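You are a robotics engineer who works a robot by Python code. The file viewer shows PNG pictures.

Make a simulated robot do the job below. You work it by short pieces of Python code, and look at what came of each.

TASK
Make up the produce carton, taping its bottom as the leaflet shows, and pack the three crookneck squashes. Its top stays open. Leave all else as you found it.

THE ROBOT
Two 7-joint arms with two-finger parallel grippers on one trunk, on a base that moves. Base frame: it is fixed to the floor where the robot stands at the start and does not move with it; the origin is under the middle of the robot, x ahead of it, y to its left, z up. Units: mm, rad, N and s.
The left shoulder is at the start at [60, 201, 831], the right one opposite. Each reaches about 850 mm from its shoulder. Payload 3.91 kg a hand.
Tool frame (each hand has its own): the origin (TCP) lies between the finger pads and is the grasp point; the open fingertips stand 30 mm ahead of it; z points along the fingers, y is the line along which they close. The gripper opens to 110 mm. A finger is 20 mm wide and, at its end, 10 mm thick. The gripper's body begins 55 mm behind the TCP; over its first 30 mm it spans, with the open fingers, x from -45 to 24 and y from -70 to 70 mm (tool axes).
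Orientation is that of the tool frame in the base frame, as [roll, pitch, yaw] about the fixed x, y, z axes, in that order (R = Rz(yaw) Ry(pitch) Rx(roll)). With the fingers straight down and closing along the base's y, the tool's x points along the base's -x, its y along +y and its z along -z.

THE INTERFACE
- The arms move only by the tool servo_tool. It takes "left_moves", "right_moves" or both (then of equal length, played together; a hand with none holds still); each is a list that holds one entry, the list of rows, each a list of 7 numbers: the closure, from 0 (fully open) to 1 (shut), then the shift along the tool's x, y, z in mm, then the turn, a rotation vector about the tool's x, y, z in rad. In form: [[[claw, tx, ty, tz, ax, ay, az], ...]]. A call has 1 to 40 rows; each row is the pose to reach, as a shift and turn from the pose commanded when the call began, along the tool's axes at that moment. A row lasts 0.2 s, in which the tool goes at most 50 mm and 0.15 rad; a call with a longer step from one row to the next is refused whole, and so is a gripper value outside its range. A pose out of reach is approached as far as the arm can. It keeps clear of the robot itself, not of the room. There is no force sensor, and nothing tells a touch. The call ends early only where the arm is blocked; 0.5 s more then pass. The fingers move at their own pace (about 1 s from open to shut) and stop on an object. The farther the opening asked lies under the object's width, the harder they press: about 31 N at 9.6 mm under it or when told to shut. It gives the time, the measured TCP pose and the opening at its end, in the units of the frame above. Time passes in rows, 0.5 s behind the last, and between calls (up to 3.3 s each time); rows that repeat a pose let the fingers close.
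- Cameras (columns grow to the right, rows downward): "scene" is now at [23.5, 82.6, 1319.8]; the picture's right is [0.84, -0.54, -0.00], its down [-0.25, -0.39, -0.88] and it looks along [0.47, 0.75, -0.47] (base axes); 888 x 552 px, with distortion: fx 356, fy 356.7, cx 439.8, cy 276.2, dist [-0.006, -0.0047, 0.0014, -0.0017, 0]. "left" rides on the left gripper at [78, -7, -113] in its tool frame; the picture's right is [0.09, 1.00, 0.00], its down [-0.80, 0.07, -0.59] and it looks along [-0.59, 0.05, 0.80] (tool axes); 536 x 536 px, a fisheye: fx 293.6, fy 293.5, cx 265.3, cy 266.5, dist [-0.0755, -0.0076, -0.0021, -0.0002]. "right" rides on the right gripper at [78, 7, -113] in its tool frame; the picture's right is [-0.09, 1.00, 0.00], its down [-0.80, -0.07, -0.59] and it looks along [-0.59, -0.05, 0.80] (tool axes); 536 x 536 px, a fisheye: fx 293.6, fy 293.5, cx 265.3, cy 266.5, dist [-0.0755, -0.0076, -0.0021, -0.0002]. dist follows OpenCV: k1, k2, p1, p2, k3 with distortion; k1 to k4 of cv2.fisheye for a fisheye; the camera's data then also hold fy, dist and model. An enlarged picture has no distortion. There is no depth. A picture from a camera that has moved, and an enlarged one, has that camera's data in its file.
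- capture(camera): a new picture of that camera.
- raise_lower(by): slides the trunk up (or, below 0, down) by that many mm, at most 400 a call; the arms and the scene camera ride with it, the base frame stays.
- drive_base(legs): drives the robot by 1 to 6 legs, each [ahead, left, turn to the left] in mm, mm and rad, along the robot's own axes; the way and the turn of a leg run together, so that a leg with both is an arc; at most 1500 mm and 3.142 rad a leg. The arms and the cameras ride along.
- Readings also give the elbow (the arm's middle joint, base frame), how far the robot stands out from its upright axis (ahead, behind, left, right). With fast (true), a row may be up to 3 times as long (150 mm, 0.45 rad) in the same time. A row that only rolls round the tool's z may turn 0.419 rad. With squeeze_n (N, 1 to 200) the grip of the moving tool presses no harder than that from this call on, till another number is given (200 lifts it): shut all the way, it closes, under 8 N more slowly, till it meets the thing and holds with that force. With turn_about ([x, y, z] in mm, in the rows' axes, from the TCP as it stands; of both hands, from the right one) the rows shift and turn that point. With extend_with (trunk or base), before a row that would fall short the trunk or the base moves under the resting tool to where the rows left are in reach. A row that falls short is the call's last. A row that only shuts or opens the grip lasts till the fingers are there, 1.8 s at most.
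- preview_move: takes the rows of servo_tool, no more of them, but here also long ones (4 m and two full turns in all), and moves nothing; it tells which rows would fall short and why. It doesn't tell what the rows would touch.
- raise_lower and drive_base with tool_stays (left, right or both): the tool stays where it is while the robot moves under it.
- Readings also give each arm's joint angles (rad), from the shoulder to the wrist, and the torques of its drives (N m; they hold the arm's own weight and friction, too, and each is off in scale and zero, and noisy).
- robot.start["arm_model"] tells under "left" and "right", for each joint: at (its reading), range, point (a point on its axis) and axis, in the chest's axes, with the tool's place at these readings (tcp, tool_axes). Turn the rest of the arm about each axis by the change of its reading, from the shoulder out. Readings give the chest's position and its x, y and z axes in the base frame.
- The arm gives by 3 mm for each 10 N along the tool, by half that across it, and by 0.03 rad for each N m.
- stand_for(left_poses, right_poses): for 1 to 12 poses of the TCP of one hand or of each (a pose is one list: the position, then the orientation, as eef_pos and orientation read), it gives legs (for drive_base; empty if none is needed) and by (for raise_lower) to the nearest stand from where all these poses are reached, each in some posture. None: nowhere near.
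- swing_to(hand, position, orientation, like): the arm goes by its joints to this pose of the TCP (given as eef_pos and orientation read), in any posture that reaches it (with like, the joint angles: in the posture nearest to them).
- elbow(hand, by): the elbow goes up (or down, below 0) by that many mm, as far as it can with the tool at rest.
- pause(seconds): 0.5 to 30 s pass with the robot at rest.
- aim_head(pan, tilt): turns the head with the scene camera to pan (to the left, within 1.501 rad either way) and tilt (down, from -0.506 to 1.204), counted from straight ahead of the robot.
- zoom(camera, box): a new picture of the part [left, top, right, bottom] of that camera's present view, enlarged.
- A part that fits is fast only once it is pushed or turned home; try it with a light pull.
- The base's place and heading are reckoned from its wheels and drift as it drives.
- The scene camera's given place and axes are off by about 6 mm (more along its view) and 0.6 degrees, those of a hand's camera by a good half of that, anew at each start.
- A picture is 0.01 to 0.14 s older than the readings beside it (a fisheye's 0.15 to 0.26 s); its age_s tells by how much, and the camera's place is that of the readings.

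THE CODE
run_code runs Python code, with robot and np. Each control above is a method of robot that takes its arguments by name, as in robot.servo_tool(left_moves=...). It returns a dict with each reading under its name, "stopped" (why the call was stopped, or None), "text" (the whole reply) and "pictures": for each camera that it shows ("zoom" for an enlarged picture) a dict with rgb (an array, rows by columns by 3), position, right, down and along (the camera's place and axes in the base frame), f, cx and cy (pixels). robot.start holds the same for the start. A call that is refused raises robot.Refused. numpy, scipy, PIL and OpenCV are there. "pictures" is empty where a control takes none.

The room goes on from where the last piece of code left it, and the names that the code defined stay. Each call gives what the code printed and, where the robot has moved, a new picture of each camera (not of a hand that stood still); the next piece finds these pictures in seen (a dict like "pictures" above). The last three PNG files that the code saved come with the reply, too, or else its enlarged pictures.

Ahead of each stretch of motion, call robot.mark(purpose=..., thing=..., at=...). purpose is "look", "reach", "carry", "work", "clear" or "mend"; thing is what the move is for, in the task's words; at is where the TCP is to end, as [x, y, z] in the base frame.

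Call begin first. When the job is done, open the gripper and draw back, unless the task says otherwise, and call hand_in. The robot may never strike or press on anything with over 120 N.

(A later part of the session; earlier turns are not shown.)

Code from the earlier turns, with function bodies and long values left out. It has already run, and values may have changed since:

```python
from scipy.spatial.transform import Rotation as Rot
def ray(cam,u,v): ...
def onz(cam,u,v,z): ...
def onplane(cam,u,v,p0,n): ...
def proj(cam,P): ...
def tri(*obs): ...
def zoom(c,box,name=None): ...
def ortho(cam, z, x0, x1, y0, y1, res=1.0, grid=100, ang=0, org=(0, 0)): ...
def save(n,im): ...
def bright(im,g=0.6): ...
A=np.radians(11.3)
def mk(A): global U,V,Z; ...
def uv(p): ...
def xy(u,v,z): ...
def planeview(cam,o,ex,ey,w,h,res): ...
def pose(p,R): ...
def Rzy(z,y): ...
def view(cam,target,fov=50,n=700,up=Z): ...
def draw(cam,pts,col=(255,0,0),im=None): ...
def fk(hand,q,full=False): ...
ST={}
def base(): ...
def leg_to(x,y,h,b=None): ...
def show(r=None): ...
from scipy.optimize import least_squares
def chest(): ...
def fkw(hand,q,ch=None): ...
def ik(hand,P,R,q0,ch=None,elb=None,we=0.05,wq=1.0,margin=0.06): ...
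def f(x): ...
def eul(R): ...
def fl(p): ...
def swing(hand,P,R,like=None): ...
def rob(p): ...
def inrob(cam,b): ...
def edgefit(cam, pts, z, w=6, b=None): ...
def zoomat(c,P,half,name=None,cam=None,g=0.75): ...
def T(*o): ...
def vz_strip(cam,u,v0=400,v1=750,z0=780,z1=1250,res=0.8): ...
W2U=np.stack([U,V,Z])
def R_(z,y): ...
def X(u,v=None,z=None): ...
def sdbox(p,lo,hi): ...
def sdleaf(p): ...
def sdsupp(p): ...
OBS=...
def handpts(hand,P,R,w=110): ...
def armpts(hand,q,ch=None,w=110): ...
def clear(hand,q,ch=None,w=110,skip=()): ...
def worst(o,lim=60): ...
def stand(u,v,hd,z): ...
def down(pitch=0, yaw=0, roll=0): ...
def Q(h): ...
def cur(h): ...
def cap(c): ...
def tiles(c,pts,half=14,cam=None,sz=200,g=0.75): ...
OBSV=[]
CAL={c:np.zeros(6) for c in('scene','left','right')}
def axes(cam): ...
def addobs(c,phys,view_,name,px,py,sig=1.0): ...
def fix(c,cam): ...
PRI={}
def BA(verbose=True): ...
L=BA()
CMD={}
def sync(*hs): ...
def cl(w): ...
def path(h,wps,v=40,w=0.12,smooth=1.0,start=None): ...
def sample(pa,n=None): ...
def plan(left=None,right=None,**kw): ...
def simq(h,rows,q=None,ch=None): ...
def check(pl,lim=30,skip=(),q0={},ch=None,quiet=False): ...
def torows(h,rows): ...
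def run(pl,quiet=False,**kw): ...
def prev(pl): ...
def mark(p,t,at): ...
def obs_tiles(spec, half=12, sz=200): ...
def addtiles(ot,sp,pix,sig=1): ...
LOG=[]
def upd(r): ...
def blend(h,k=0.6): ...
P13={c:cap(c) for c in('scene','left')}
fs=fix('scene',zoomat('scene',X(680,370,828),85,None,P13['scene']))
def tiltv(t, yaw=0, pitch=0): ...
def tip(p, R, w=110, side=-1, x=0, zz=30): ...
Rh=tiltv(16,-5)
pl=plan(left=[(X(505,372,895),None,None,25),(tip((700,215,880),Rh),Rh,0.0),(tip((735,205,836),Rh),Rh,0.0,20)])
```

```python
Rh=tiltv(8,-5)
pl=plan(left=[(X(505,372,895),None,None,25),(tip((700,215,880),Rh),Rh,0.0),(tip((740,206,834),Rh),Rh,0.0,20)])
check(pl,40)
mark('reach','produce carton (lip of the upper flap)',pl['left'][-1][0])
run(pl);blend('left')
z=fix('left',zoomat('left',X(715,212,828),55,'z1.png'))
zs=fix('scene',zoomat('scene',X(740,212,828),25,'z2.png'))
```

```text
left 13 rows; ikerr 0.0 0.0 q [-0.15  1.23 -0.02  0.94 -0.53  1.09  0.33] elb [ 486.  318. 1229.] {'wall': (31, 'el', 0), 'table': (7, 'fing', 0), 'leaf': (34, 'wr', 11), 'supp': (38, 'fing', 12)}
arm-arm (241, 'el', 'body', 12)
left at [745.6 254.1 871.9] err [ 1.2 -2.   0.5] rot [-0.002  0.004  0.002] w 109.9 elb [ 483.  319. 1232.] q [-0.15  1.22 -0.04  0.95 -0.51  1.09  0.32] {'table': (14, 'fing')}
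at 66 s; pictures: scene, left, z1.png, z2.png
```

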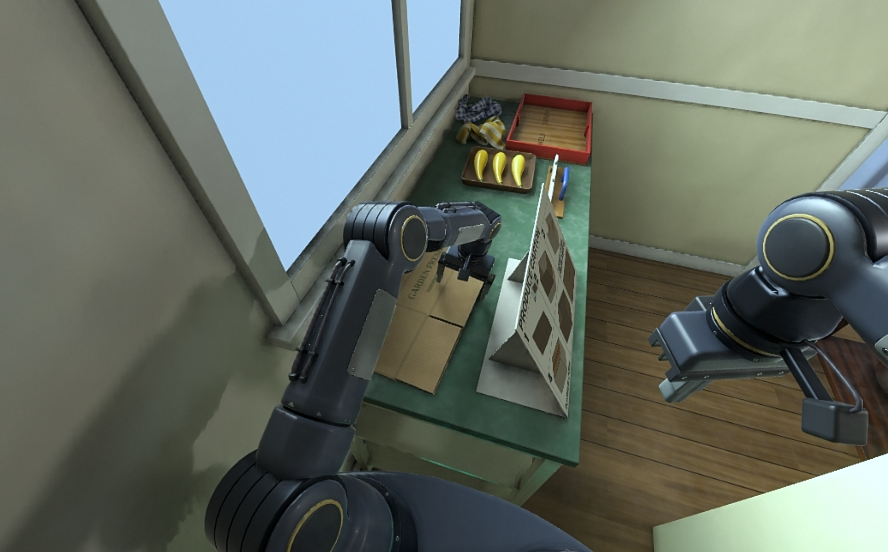

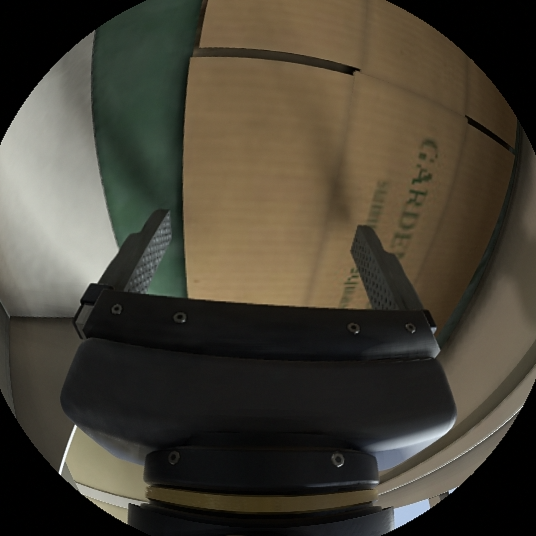

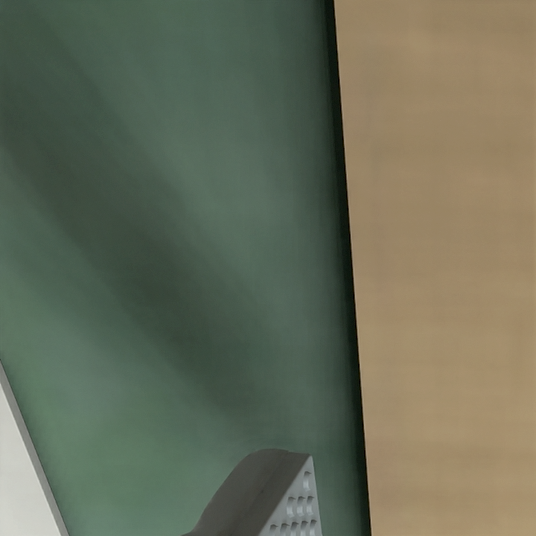

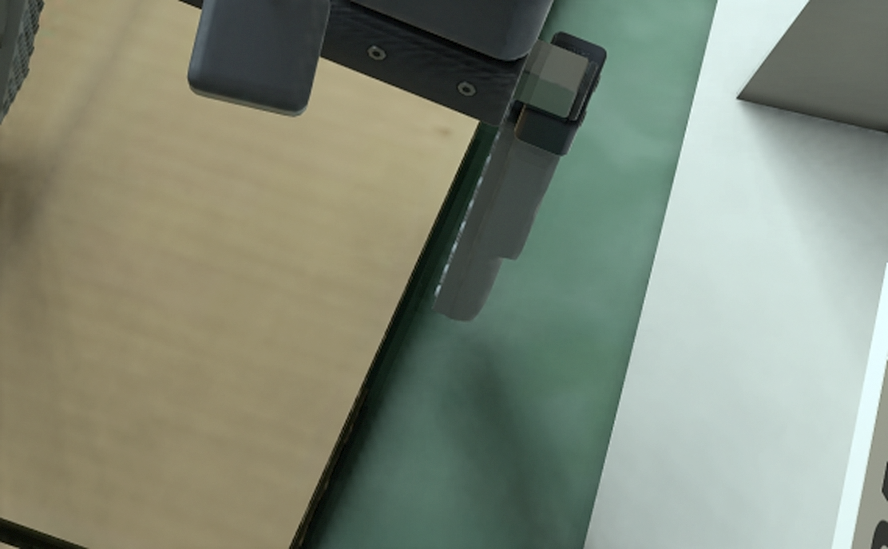

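```python
def fing(h,side,x=10,zz=30):
    p,R=cur(h);return p+R@np.array([x,side*ST[h+'_gripper_width']/2,zz])
L['s1']=X(643,224,832);L['s2']=X(651,315,832);L['s3']=X(658,416,832)
sp=[('left','fa'),('left','fb'),('left','s1'),('left','s2'),('left','s3'),('left','fa2'),('scene','fa'),('scene','fb'),('scene','s1'),('scene','s2'),('scene','s3')]
L['fa']=fing('left',-1);L['fb']=fing('left',1);L['fa2']=fing('left',-1,-10)
ot=obs_tiles([(c,L[n]) for c,n in sp],half=13)
```

```text
at 66 s; pictures: z1.png
```

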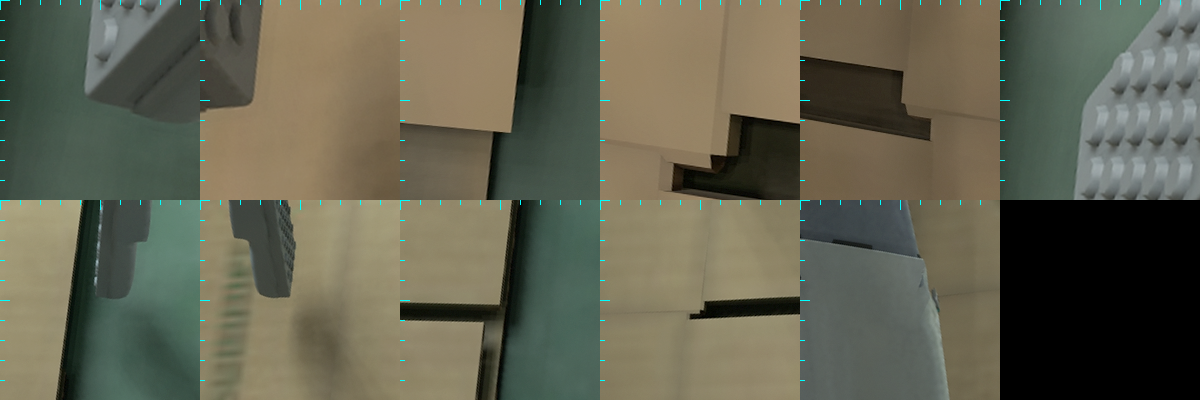

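```python
FIXED={}
def BA(verbose=True):
    nm=sorted({o[4] for o in OBSV if o[4] not in FIXED});cs=list(CAL)
    L0=[]
    for n in nm:
        Aa=np.eye(3)*1e-9;bb=np.zeros(3)
        for c,p,M,d,k,s in OBSV:
            if k==n: w=M@d;Pm=np.eye(3)-np.outer(w,w);Aa+=Pm;bb+=Pm@p
        L0.append(np.linalg.solve(Aa,bb))
    def f(x,raw=False):
        e=[];C={c:x[6*i:6*i+6] for i,c in enumerate(cs)};Lx=x[18:].reshape(-1,3)
        for c,p,M,d,k,s in OBSV:
            o=p+M@C[c][:3];w=M@Rot.from_rotvec(C[c][3:]).apply(d);dd=(FIXED[k] if k in FIXED else Lx[nm.index(k)])-o
            e.append((dd-w*(dd@w))/(1 if raw else s*(0.7+np.linalg.norm(dd)*0.0012)))
        if raw: return np.linalg.norm(e,axis=1)
        for c in cs:
            k=1 if c=='scene' else 0.6
            e.append(C[c][:3]/(np.array([4,4,10])*k));e.append(C[c][3:]/(0.008*k))
        for n,(zz,s) in PRI.items():
            if n in nm: e.append([(Lx[nm.index(n)][2]-zz)/s])
        return np.concatenate(e)
    s=least_squares(f,np.r_[np.zeros(18),np.ravel(L0)],x_scale=np.r_[np.tile([1,1,1,.002,.002,.002],3),np.ones(3*len(nm))])
    for i,c in enumerate(cs): CAL[c]=s.x[6*i:6*i+6]
    Lx=dict(zip(nm,s.x[18:].reshape(-1,3)))
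    if verbose:
        for c in cs: print(c,CAL[c][:3].round(1),np.degrees(CAL[c][3:]).round(2))
        print({n:uv(Lx[n]).round(1).tolist() for n in nm})
        print('res',f(s.x,True).round(1))
    return Lx
def fing(h,side,x=10,zz=30):
    p,R=cur(h);return p+R@np.array([x,side*(ST[h+'_gripper_width']/2+0.7),zz])
FIXED.update(fa=fing('left',-1),fb=fing('left',1),fa2=fing('left',-1,-10))
addtiles(ot[:2]+ot[5:6],sp[:2]+sp[5:6],[(85,97),(53,105),(85,104)],sig=0.6)
addtiles(ot,sp,[None,None,(111,132),(131,114),None,None,(97,96),(90,96),(100,103),(106,101),None])
L.update(BA())
```

```text
scene [1.7 0.4 4.2] [ 0.16  0.57 -0.01]
left [-1.8 -0.5 -8.8] [-0.14  0.13 -0.08]
right [-2.9  0.1  0.1] [-0.19 -0.39 -0.02]
{'base': [494.2, 157.7, 825.0], 'c2': [665.6, 245.8, 829.4], 'c3': [687.7, 516.2, 829.5], 'cart': [665.0, 241.6, 824.2], 'hub': [532.4, 369.3, 881.8], 'ltop': [493.1, 118.5, 1086.4], 'plate': [530.6, 294.6, 826.4], 'roller': [575.7, 481.4, 879.3], 's1': [641.5, 221.7, 832.5], 's2': [650.5, 311.0, 830.8], 'tcorner': [416.8, -62.4, 818.8]}
res [0.2 0.7 0.2 0.8 0.4 0.7 1.  0.6 0.7 0.8 1.  0.3 0.8 0.3 0.2 0.2 1.  0.1 0.3 0.5 1.2 0.6 0.4 1.1 1.1 0.3 0.4 0.4 1.5 1.4 0.1 0.7 0.9 0.1 0.5 0.5 0.2
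 0.2 0.8 1.1 0.8 0.7]
at 66 s; pictures: none, as the robot has not moved
```

```python
OBS['leaf']=lambda p:sdleaf(p+[0,8,-3])
R1=tiltv(10,-5);R2=tiltv(19,-3)
pl=plan(left=[(tip((740,207,824.5),R1),R1,None,8),(tip((740,226,825.5),R2),R2,None,6),(tip((740,236,841),R2),R2,None,5)],smooth=0.6)
check(pl,40)
mark('work','produce carton (lift the upper flap)',pl['left'][-1][0])
run(pl)
z=fix('left',zoomat('left',X(690,240,835),70,'z1.png'))
zs=fix('scene',zoomat('scene',X(700,260,828),45,'z2.png'))
```

```text
left 9 rows; ikerr 0.0 0.0 q [-0.23  1.23 -0.14  0.96 -0.59  1.15  0.42] elb [ 483.  293. 1240.] {'table': (1, 'fing', 1), 'leaf': (19, 'wr', 4), 'supp': (36, 'fing', 0)}
arm-arm (212, 'el', 'body', 4)
left at [740.5 281.1 888.2] err [-1.7  3.   0.9] rot [-0.001 -0.006  0.002] w 109.9 elb [ 482.  298. 1243.] q [-0.22  1.21 -0.12  0.98 -0.62  1.14  0.44] {'table': (19, 'fing'), 'leaf': (27, 'wr')}
at 68 s; pictures: scene, left, z1.png, z2.png
```

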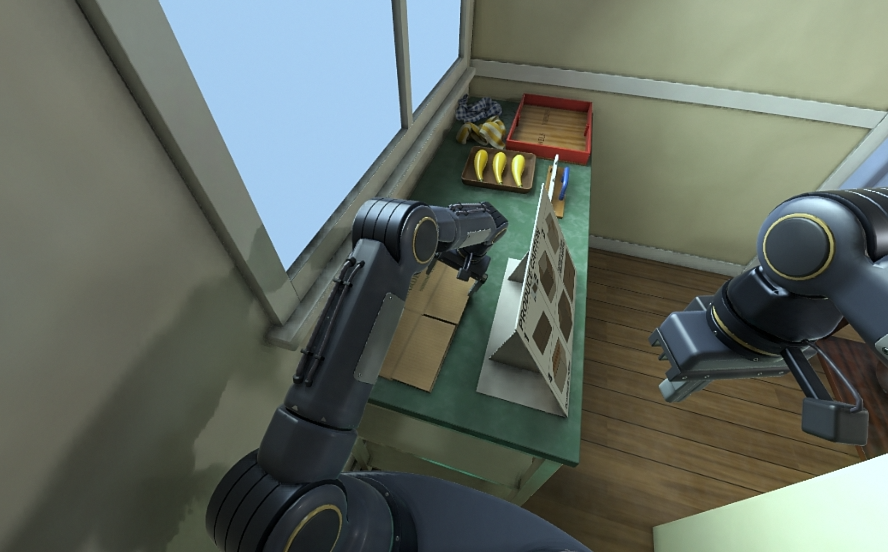

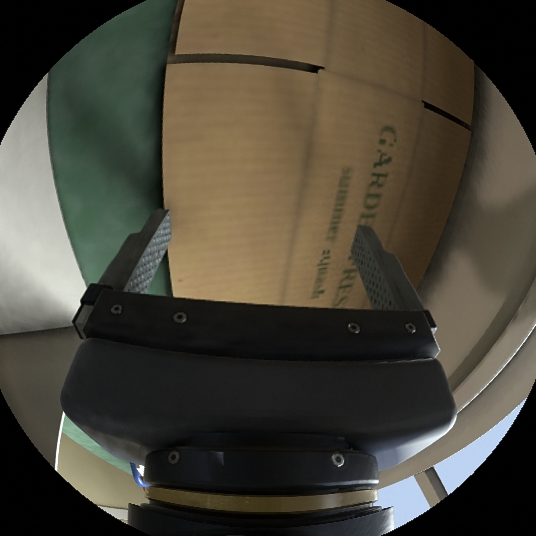

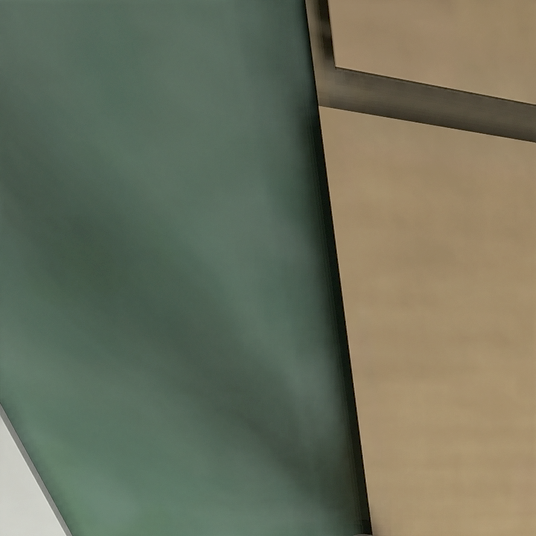

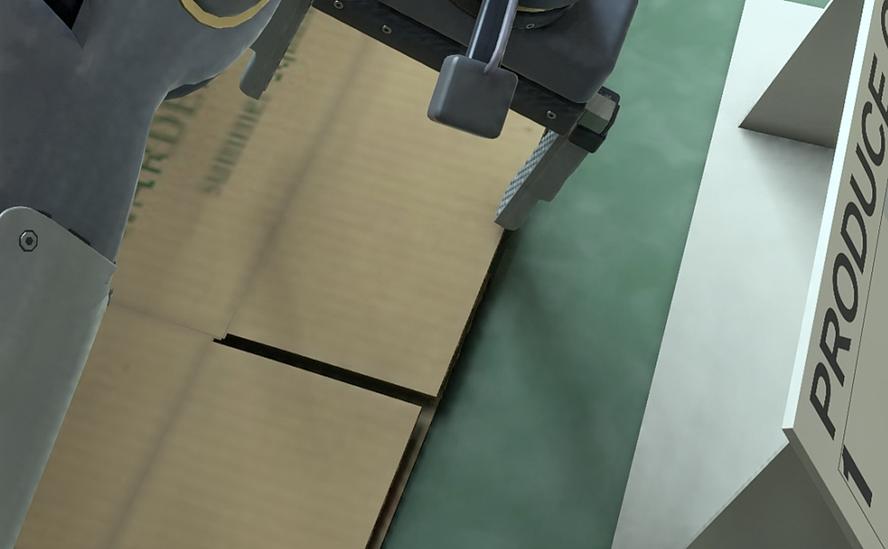

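```python
print('L flap corner',T((z,319,105),(zs,436,397)),'W flap corner',T((z,335,67),(zs,421,406)))
print('finger',uv(fing('left',-1)),uv(fing('left',-1,-10)))
print([uv(onz(z,*p,833)).round(1) for p in[(319,105),(371,533)]])
z2=fix('left',zoomat('left',X(735,236,838),22,'z1.png'))
zr=fix('right',zoomat('right',X(700,236,830),40,'z2.png'))
```

```text
L flap corner (array([641.7, 238.6, 835.3]), [0.5, 0.5]) W flap corner (array([636. , 242.9, 835.1]), [0.2, 0.2])
finger [728.665 238.792 841.701] [748.639 237.78  841.821]
[array([641.4, 239. , 833. ]), array([731.7, 232.9, 833. ])]
at 68 s; pictures: z1.png, z2.png
```

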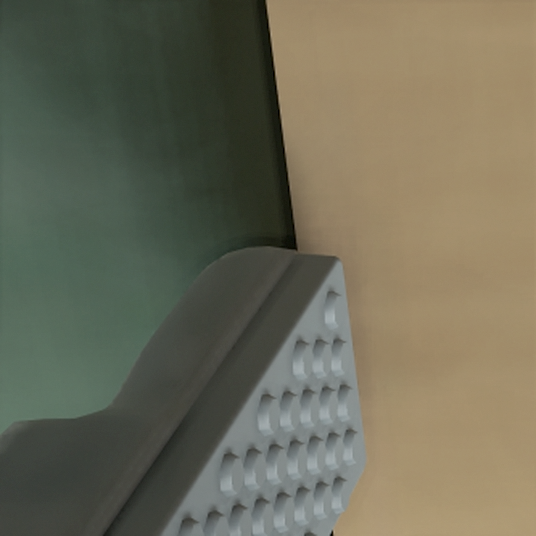

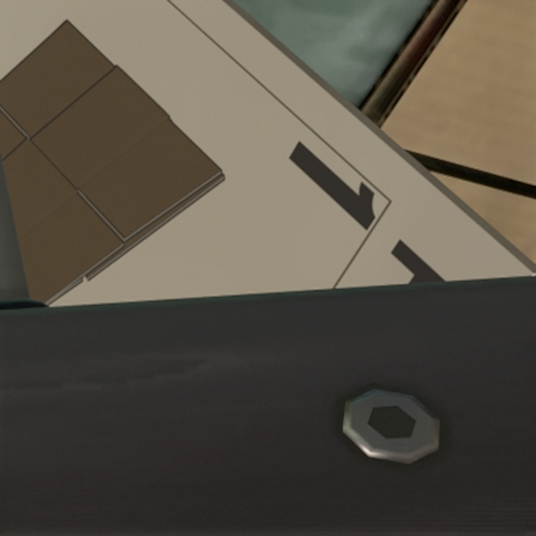

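```python
blend('left')
R1=tiltv(18,-3);R2=tiltv(27,0)
pl=plan(left=[(tip((740,226,842),R1),R1,None,12),(tip((740,224,825.6),R1),R1,None,8),(tip((740,234,825.6),R1),R1,None,8),(tip((740,253,826.8),R2),R2,None,6)],smooth=0.6)
check(pl,30)
mark('work','produce carton (lift the upper flap)',pl['left'][-1][0])
run(pl);print(ST['left_joint torques'],uv(fing('left',-1)))
z=fix('left',zoomat('left',X(690,260,835),80,'z1.png'))
zs=fix('scene',zoomat('scene',X(700,380,828),80,None))
save('z2.png',bright(ortho(zs,833,420,950,200,570,0.8,50,A),0.7))
```

```text
left 8 rows; ikerr 0.0 0.0 q [-0.26  1.29 -0.19  0.92 -0.67  1.21  0.52] elb [ 486.  275. 1225.] {'table': (1, 'fing', 4), 'leaf': (13, 'wr', 7)}
arm-arm (202, 'el', 'body', 7)
left at [740.2 286.  878.5] err [ 0.2 -2.4  0. ] rot [-0.003 -0.003 -0.001] w 109.9 elb [ 486.  275. 1225.] q [-0.27  1.28 -0.2   0.93 -0.66  1.21  0.52] {'table': (2, 'fing'), 'leaf': (11, 'wr')}
[-7.16, -20.15, 0.38, -4.76, -0.54, 0.24, -0.01] [730.324 249.911 826.571]
at 70 s; pictures: scene, left, z1.png, z2.png
```

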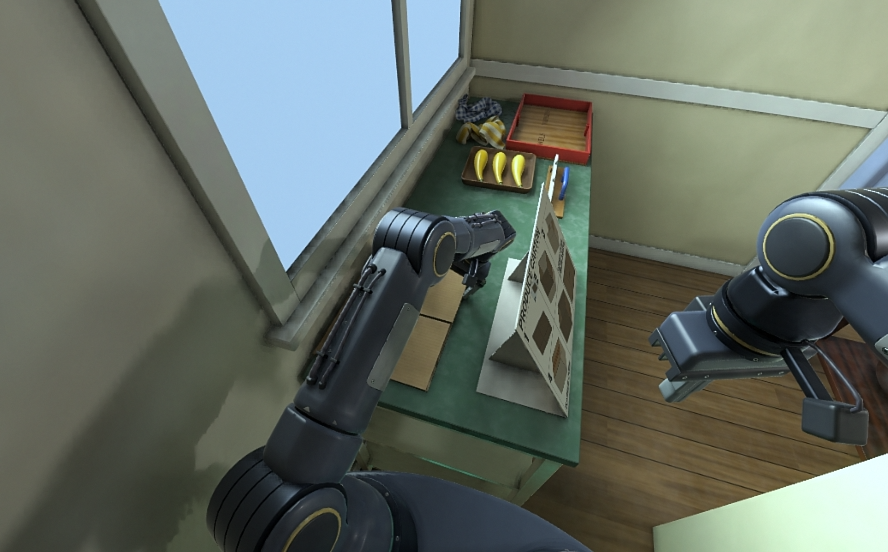

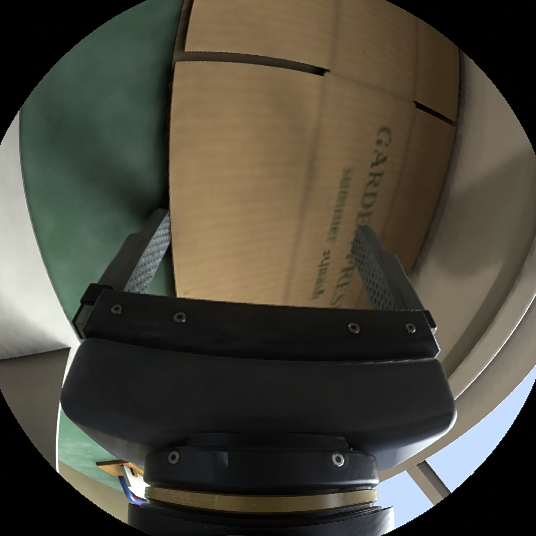

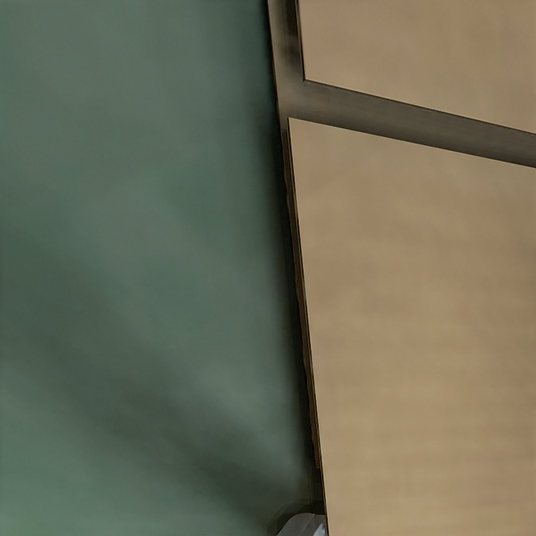

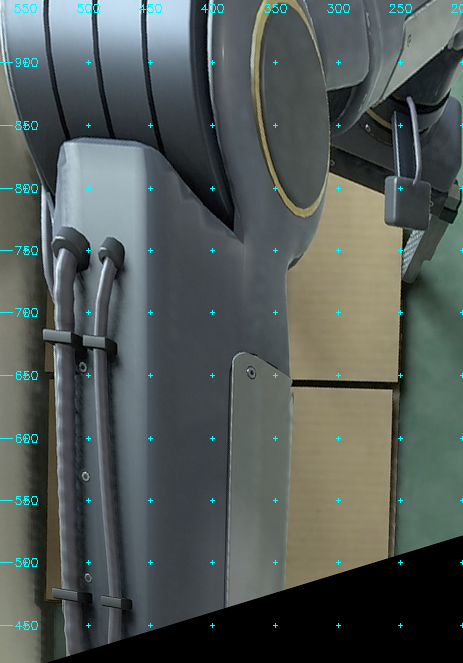

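```python
for s in LOG:
    q=np.array(s['left_joint angles']);P,R,pts,axs=fk('left',q,True)
    g=[np.cross(R[:,2],[0,0,-1])@axs[i] for i in(4,5)]
    print(s['time_s'],np.round(s['left_joint torques'],2),np.round(g,2))
print('edge',[uv(onz(z,*p,835)).round(1) for p in[(289,117),(327,520)]])
```

```text
58.8 [ -6.74 -18.62   2.59  -4.64   0.     0.    -0.07] [0.   0.01]
60.2 [ -5.71 -11.84   2.95  -2.11   0.45  -0.55  -0.05] [0.   0.01]
62.7 [-3.25 -9.02  1.49 -0.49  0.11  0.57 -0.14] [0.   0.01]
65.6 [ -7.28 -19.73   1.92  -4.53  -0.2   -0.02  -0.05] [ 0.11 -0.05]
67.7 [ -6.35 -19.21   1.2   -4.7   -0.34   0.05  -0.04] [ 0.27 -0.13]
69.7 [ -7.16 -20.15   0.38  -4.76  -0.54   0.24  -0.01] [ 0.37 -0.22]
edge [array([642.9, 249.7, 835. ]), array([727.6, 247.4, 835. ])]
at 70 s; pictures: none, as the robot has not moved
```

```python
def wf(h,pt=None):
    # force that the hand exerts (table frame), across the lever, from the two wrist torques
    P,R,pts,axs=fkw(h,Q(h));t=np.array(ST[h+'_joint torques']);pt=P+30*R[:,2] if pt is None else pt
    lv=(pt-pts[5])/1000;rows=[];b=[]
    for i in(4,5):
        rows.append(np.cross(axs[i],lv));b.append(t[i]+1.35*np.cross(R[:,2],[0,0,-1])@axs[i])
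    return uv(np.linalg.lstsq(np.array(rows),np.array(b),rcond=None)[0]).round(1)
print(wf('left'))
blend('left')
run(plan(left=[(tip((740,259.5,827),R2),R2,None,4)],smooth=0.4));print(wf('left'),uv(fing('left',-1)))
z=fix('left',zoomat('left',X(690,260,835),80,'z1.png'))
```

```text
[0.3 0.  0. ]
left at [740.7 297.2 876.9] err [ 0.7  2.3 -1.8] rot [-0.003 -0.004 -0.001] w 109.9 elb [ 485.  282. 1227.] q [-0.26  1.28 -0.2   0.94 -0.66  1.19  0.52] {'table': (3, 'fing'), 'leaf': (19, 'wr')}
[-0.3 -0.1 -0. ] [730.884 261.129 824.961]
at 71 s; pictures: scene, left, z1.png
```

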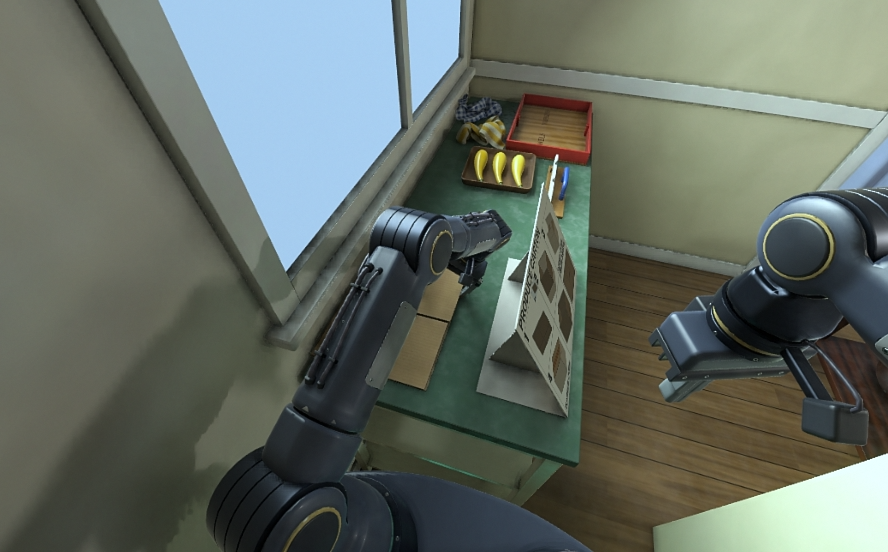

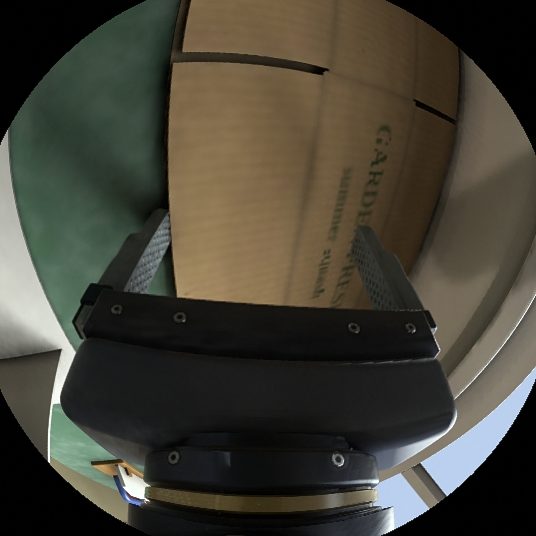

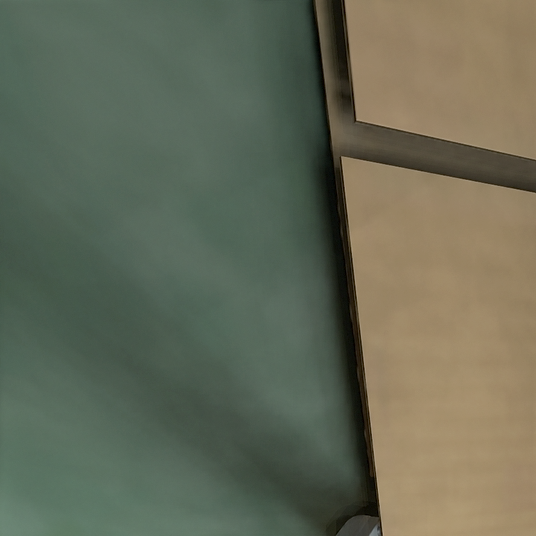

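```python
vv=259.5
for k in range(4):
    vv+=6
    run(plan(left=[(tip((740,vv,827),R2),R2,None,6)],smooth=0),quiet=True);F=wf('left');print(vv,F,uv(fing('left',-1)).round(1))
    if F[1]>1.5: break
z=fix('left',zoomat('left',X(690,270,835),80,'z1.png'))
```

```text
265.5 [-0.2 -0.3 -0.2] [729.8 265.6 826.1]
271.5 [1.  2.5 1.3] [728.5 270.7 825.4]
at 72 s; pictures: scene, left, z1.png
```

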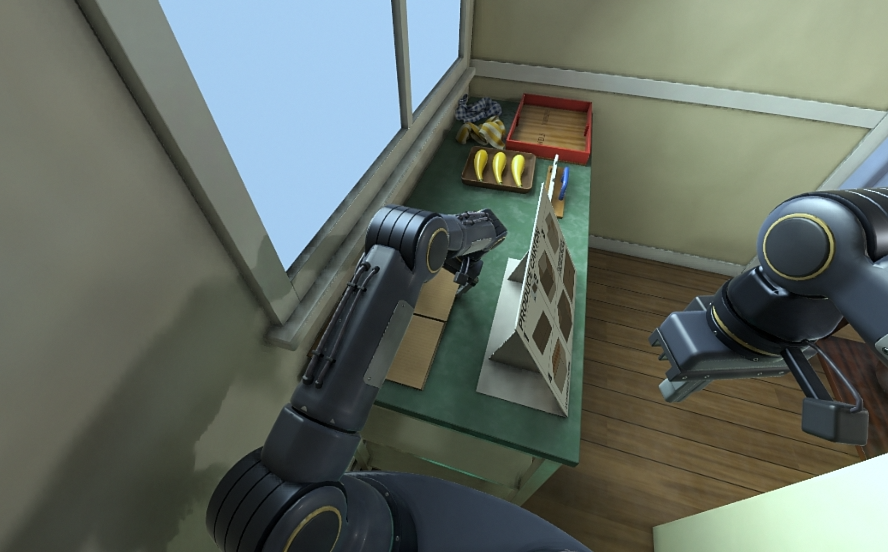

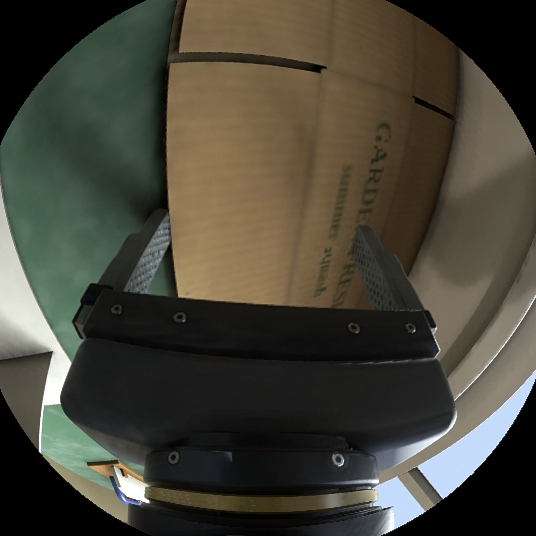

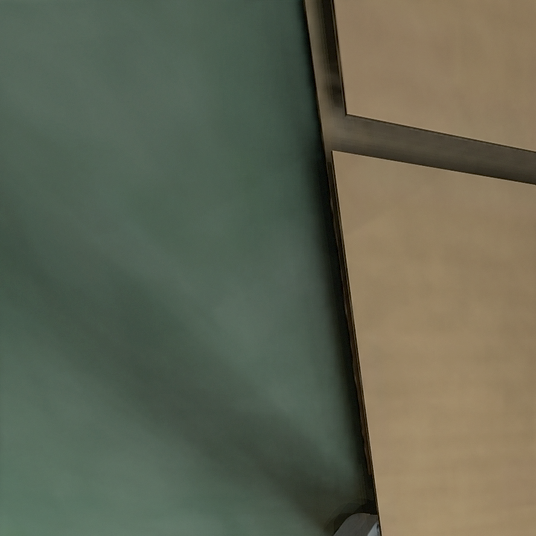

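```python
def arc(ph,r=92,ex=1.5):
    a=np.radians(ph);return (740,271.5+ex+r*(1-np.cos(a)),827+r*np.sin(a))
run(plan(left=[(tip(arc(p),R2),R2,None,6) for p in(1,6,11,16)],smooth=0.4));print(wf('left'),uv(fing('left',-1)).round(1))
z=fix('left',zoomat('left',X(690,280,845),80,'z1.png'))
zs=fix('scene',zoomat('scene',X(700,290,835),45,'z2.png'))
```

```text
left at [739.4 307.6 903.5] err [-0.6 -4.4 -0.6] rot [-0.013  0.007 -0.008] w 109.9 elb [ 476.  290. 1245.] q [-0.25  1.21 -0.2   0.96 -0.66  1.22  0.47] {'table': (29, 'fing')}
[1.6 7.  3.5] [728.8 271.  852. ]
at 73 s; pictures: scene, left, z1.png, z2.png
```

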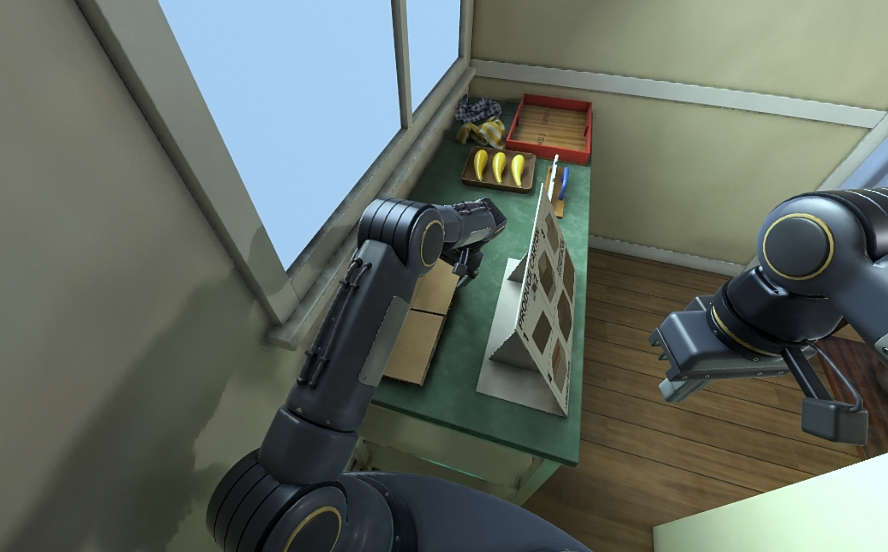

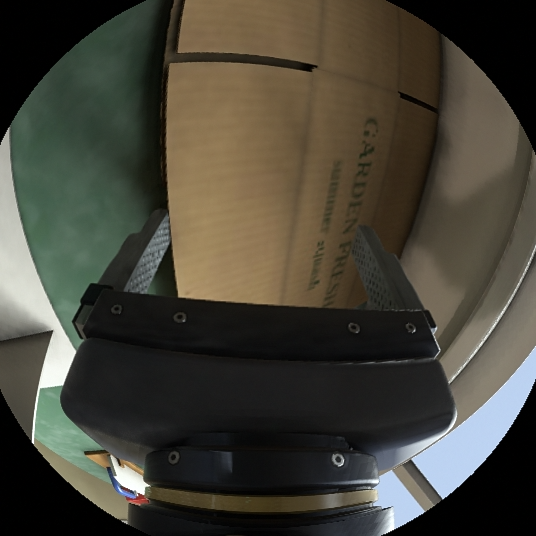

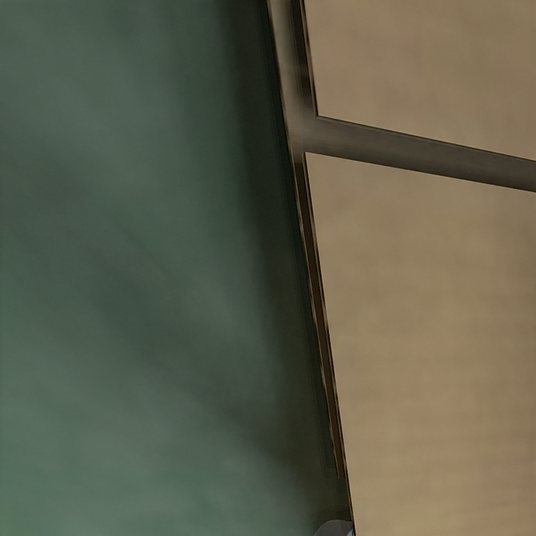

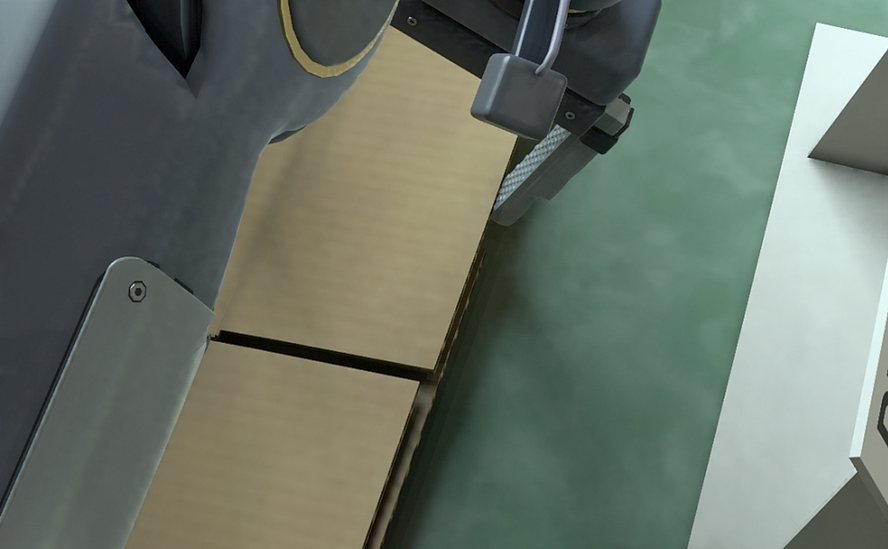

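```python
print('L flap corner',T((z,305,153),(zs,433,369)),'W corner',T((z,316,116),(zs,417,381)),'bottom corner',T((z,336,477),(zs,485,250)))
Rp=down(32,45)
def ftip(p,R,zz=30): return X(p)-zz*R[:,2]
pl=plan(right=[(X(385,120,1130),down(20,35),1.0),(ftip((470,310,930),Rp),Rp,None),(ftip((500,340,862),Rp),Rp,None,25),(ftip((500,340,829),Rp),Rp,None,8)])
check(pl,40);prev(pl)
```

```text
L flap corner (array([642.8, 268.6, 861. ]), [0.1, 0.1]) W corner (array([636.7, 272.6, 859.2]), [0.6, 0.6]) bottom corner (array([714.7, 266.6, 849.7]), [0.1, 0.1])
right 21 rows; ikerr 0.0 0.0 q [-0.64  1.25  0.28  1.74 -1.95  0.5   1.75] elb [ 428.   61. 1275.] {'table': (3, 'fing', 20)}
arm-arm (-6, 'ua', 'wr', 11)
every row is in reach
at 73 s; pictures: scene
```

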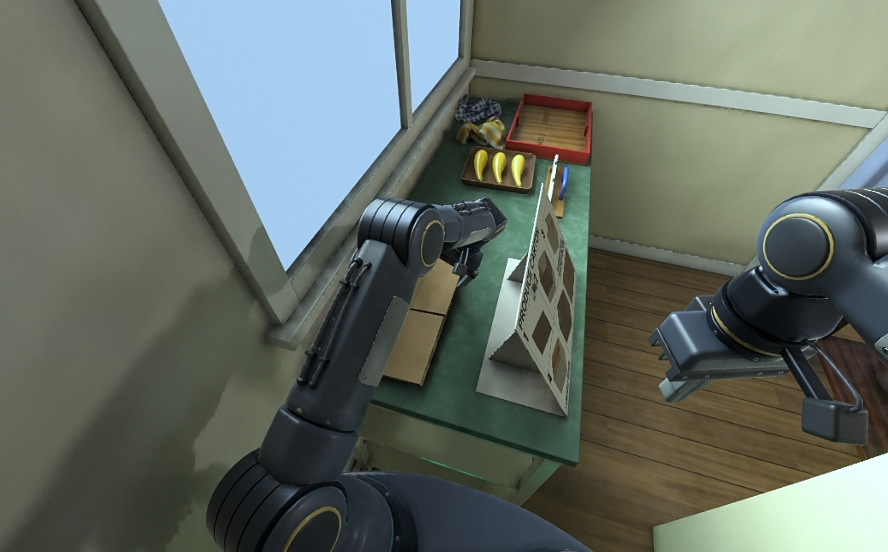

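```python
Rp=down(32,55)
pl=plan(right=[(X(400,40,1080),down(20,40),1.0),(ftip((440,200,905),Rp),Rp,None),(ftip((492,325,864),Rp),Rp,None,30)])
qq=check(pl,40)
```

```text
right 17 rows; ikerr 0.0 0.0 q [-0.51  1.14  0.39  1.83 -1.88  0.46  1.45] elb [ 439.   11. 1292.] {'leaf': (18, 'body', 8), 'table': (38, 'fing', 16)}
arm-arm (52, 'ua', 'wr', 16)
at 73 s; pictures: none, as the robot has not moved
```

```python
Rp=down(32,55)
pl=plan(right=[(X(370,40,1080),down(20,40),1.0),(ftip((415,200,905),Rp),Rp,None),(ftip((492,325,866),Rp),Rp,None,30),(ftip((493,327,836),Rp),Rp,None,8)])
qq=check(pl,40)
mark('work','produce carton (hold its near end down)',pl['right'][-1][0])
run(pl);print(wf('left'),wf('right'),uv(fing('left',-1)).round(1))
z=fix('left',zoomat('left',X(690,280,845),80,'z1.png'))
zr=fix('right',zoomat('right',X(500,300,835),80,'z2.png'))
```

```text
right 21 rows; ikerr 0.0 0.0 q [-0.48  1.23  0.4   1.81 -2.01  0.49  1.52] elb [ 454.   17. 1266.] {'table': (10, 'fing', 20), 'leaf': (26, 'fa', 19)}
arm-arm (52, 'ua', 'wr', 15)
right at [482.8 315.1 862.3] err [-1.1  1.1  0.9] rot [ 0.004 -0.007 -0.001] w 0.1 elb [ 446.   29. 1277.] q [-0.53  1.2   0.34  1.83 -2.05  0.45  1.61] {'table': (12, 'fing')}
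[1.9 7.6 3.8] [0.  0.5 0.3] [728.9 272.9 850.2]
at 78 s; pictures: scene, right, z1.png, z2.png
```

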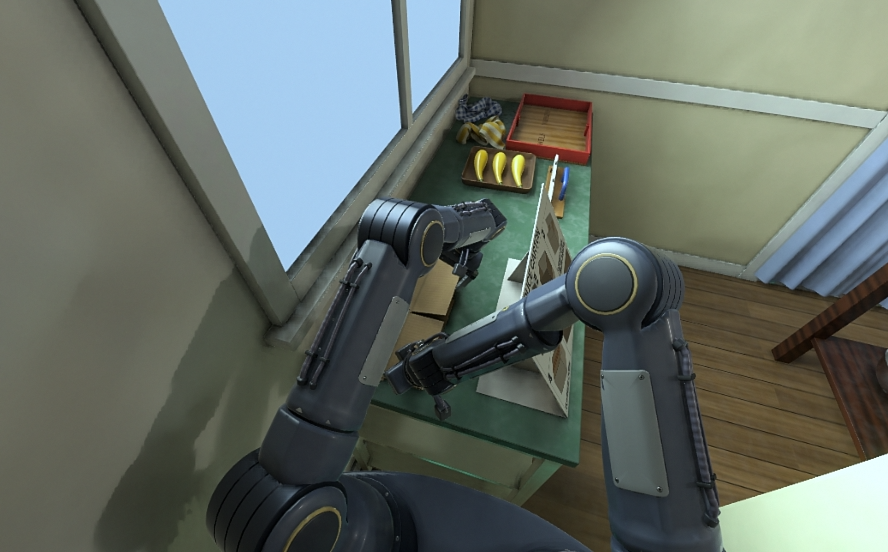

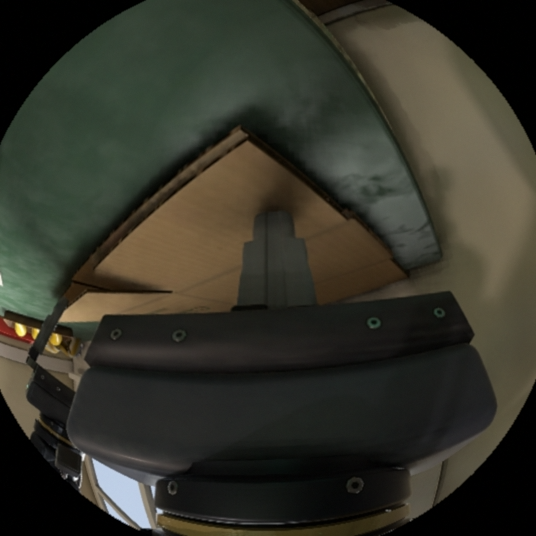

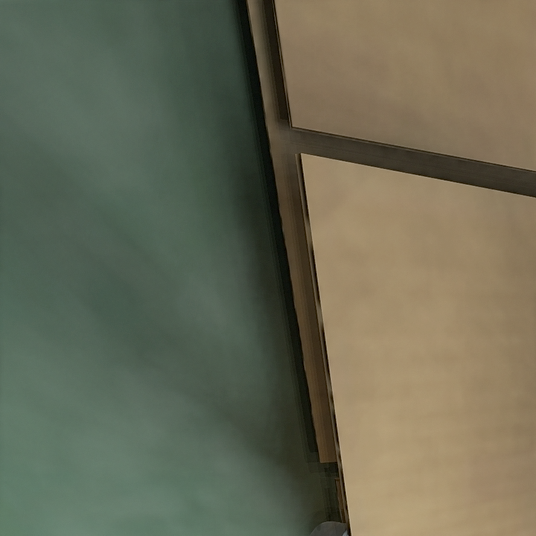

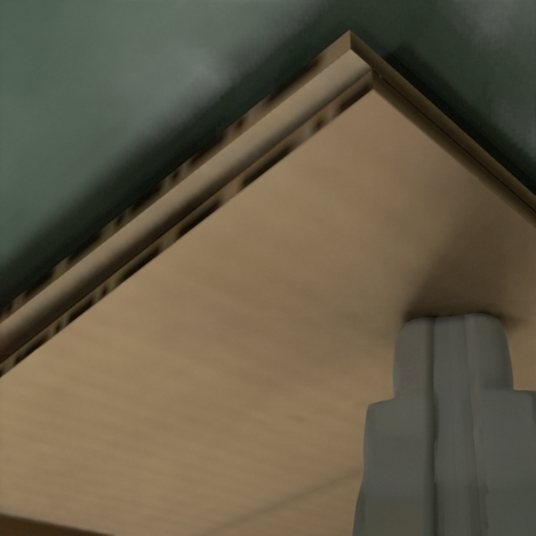

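```python
def arc2(ph,ex=2.0):
    a=np.radians(ph);return (740,359-94*np.cos(a)+3.3+ex+1,832+94*np.sin(a)-6.5)
print(arc2(17))
pl=plan(left=[(tip(arc2(p),R2),R2,None,7) for p in(20,25,30,35)],right=[(ftip((493,327,834),Rp),Rp,None,2)],smooth=0.4)
mark('work','produce carton (lift the upper flap)',pl['left'][-1][0])
run(pl);print(wf('left'),wf('right'),uv(fing('left',-1)).round(1))
z=fix('left',zoomat('left',X(690,300,865),90,'z1.png'))
zr=fix('right',zoomat('right',X(680,300,860),45,'z2.png'))
```

```text
(740, np.float64(275.40735293947466), np.float64(852.9829402439373))
left at [739.6 320.4 930. ] err [-0.4 -3.3 -1.1] rot [-0.013  0.005 -0.007] w 109.9 elb [ 471.  298. 1263.] q [-0.25  1.15 -0.2   0.98 -0.65  1.24  0.44] {}
right at [484.4 314.2 860.8] err [0.5 0.2 1.4] rot [ 0.005 -0.004  0.002] w 0.1 elb [ 443.   30. 1276.] q [-0.53  1.2   0.34  1.82 -2.06  0.44  1.61] {'table': (10, 'fing')}
[1.2 7.4 3.6] [-0.  -1.5 -0.8] [729.1 283.8 878.5]
at 79 s; pictures: scene, left, z1.png, z2.png
```

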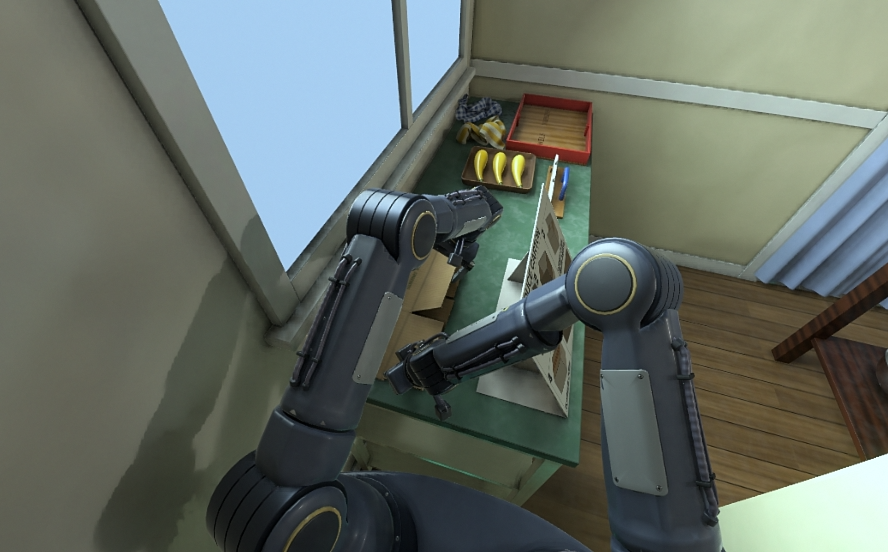

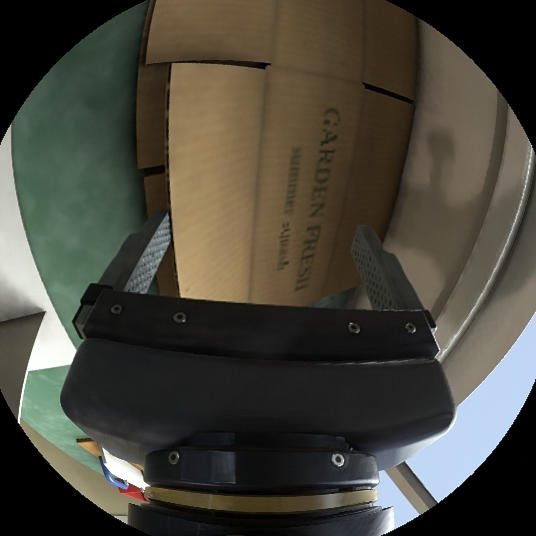

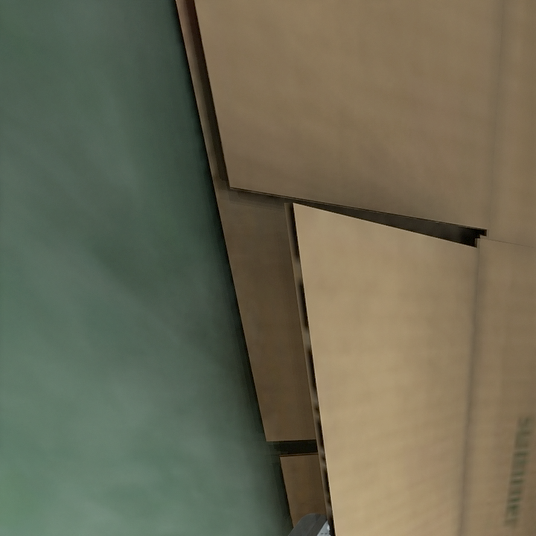

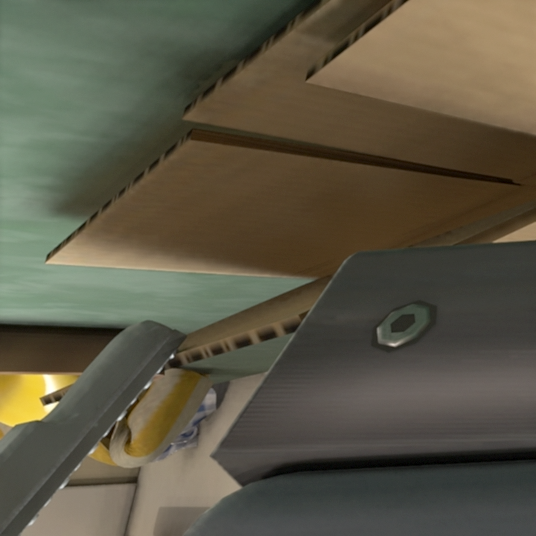

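```python
for s in LOG[3:]:
    print(s['time_s'],np.round(s['left_joint torques'],2),np.round(s['left_joint angles'],2))
def greg(h,q):
    P,R,pts,axs=fk(h,q,True);g=np.array([0,0,1.])
    sh,el,wr=pts[1],pts[3],pts[5];M=np.zeros((7,3))
    for i in range(7):
        if i<2: M[i,0]=np.cross((el-sh)/1000,g)@axs[i]
        if i<4: M[i,1]=np.cross((wr-el)/1000,g)@axs[i]
        if i<6: M[i,2]=np.cross(R[:,2],g)@axs[i]
    return M
def jac(h,q,pt):
    P,R,pts,axs=fkw(h,q);return np.array([np.cross(axs[i],(pt-pts[i])/1000) for i in range(7)])
free=[LOG[i] for i in(0,3,4,5,6,7)]
Aa=np.vstack([greg('left',np.array(s['left_joint angles'])) for s in free]+[greg('left',np.array(robot.start['left_joint angles']))]);bb=np.concatenate([s['left_joint torques'] for s in free]+[robot.start['left_joint torques']])
GM=np.linalg.lstsq(Aa,bb,rcond=None)[0];print(GM);print((Aa@GM-bb).reshape(-1,7).round(2))
def force(h,pt=None):
    q=Q(h);P,R=cur(h);pt=P+30*R[:,2] if pt is None else pt
    t=np.array(ST[h+'_joint torques'])-greg(h,q)@GM;w=1/np.array([.6,.8,.4,.4,.06,.06,.06])
    return uv(np.linalg.lstsq(jac(h,q,pt)*w[:,None],t*w,rcond=None)[0]).round(1)
print(force('left',fing('left',-1,0)),force('right'))
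```

```text
65.6 [ -7.28 -19.73   1.92  -4.53  -0.2   -0.02  -0.05] [-0.15  1.22 -0.04  0.95 -0.51  1.09  0.32]
67.7 [ -6.35 -19.21   1.2   -4.7   -0.34   0.05  -0.04] [-0.22  1.21 -0.12  0.98 -0.62  1.14  0.44]
69.7 [ -7.16 -20.15   0.38  -4.76  -0.54   0.24  -0.01] [-0.27  1.28 -0.2   0.93 -0.66  1.21  0.52]
70.8 [ -6.65 -18.99   1.01  -5.06  -0.45   0.36  -0.11] [-0.26  1.28 -0.2   0.94 -0.66  1.19  0.52]
71.3 [ -7.16 -19.67   0.78  -4.67  -0.41   0.29  -0.09] [-0.25  1.27 -0.2   0.95 -0.67  1.18  0.51]
71.9 [ -5.51 -20.06  -1.26  -5.38  -1.14   0.41  -0.03] [-0.24  1.26 -0.21  0.95 -0.67  1.19  0.5 ]
73.4 [ -1.92 -20.71  -3.42  -5.88  -2.19   0.78  -0.02] [-0.25  1.21 -0.2   0.96 -0.66  1.22  0.47]
77.8 [ -3.29 -21.72  -3.77  -5.69  -2.35   0.82   0.08] [-0.25  1.21 -0.2   0.97 -0.66  1.21  0.47]
79.5 [ -2.53 -20.91  -3.51  -5.65  -2.27   0.84   0.02] [-0.25  1.15 -0.2   0.98 -0.65  1.24  0.44]
[50.192 19.102  0.572]
[[-0.07 -0.42 -0.59  0.01 -0.   -0.01  0.07]
 [ 0.22  0.26 -0.51 -0.31  0.13  0.05  0.05]
 [-0.6  -0.01 -0.24 -0.22  0.18  0.02  0.04]
 [ 0.15  0.58  0.1  -0.18  0.33 -0.11  0.01]
 [-0.37 -0.54 -0.53  0.13  0.24 -0.24  0.11]
 [ 0.15  0.21 -0.31 -0.24  0.2  -0.17  0.09]
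 [ 0.49  0.19 -0.47 -0.16  0.04  0.01  0.05]]
[1.1 9.3 1.5] [ 2.3  2.  -3.3]
at 79 s; pictures: none, as the robot has not moved
```

```python
w=np.tile(1/np.array([.6,.8,.4,.4,.06,.06,.06]),len(bb)//7)
GM=np.linalg.lstsq(Aa*w[:,None],bb*w,rcond=None)[0];print(GM)
print(force('left',fing('left',-1,0)),force('right'))
for nm,p in dict(corner=(292,203),hinge=(475,247),Wc=(229,188),Wh=(474,229)).items(): print(nm,uv(onplane(z,*p,X(642.5 if nm[0]!='W' else 637,0,0),U)).round(1))
zs=fix('scene',zoomat('scene',X(660,310,850),35,'z1.png'))
```

```text
[50.164 19.2    1.235]
[1.2 8.2 1. ] [ 1.6  1.1 -3.6]
corner [642.5 280.7 883.3]
hinge [642.5 355.7 835.6]
Wc [637.  269.4 834. ]
Wh [637.  355.5 834.1]
at 79 s; pictures: z1.png
```

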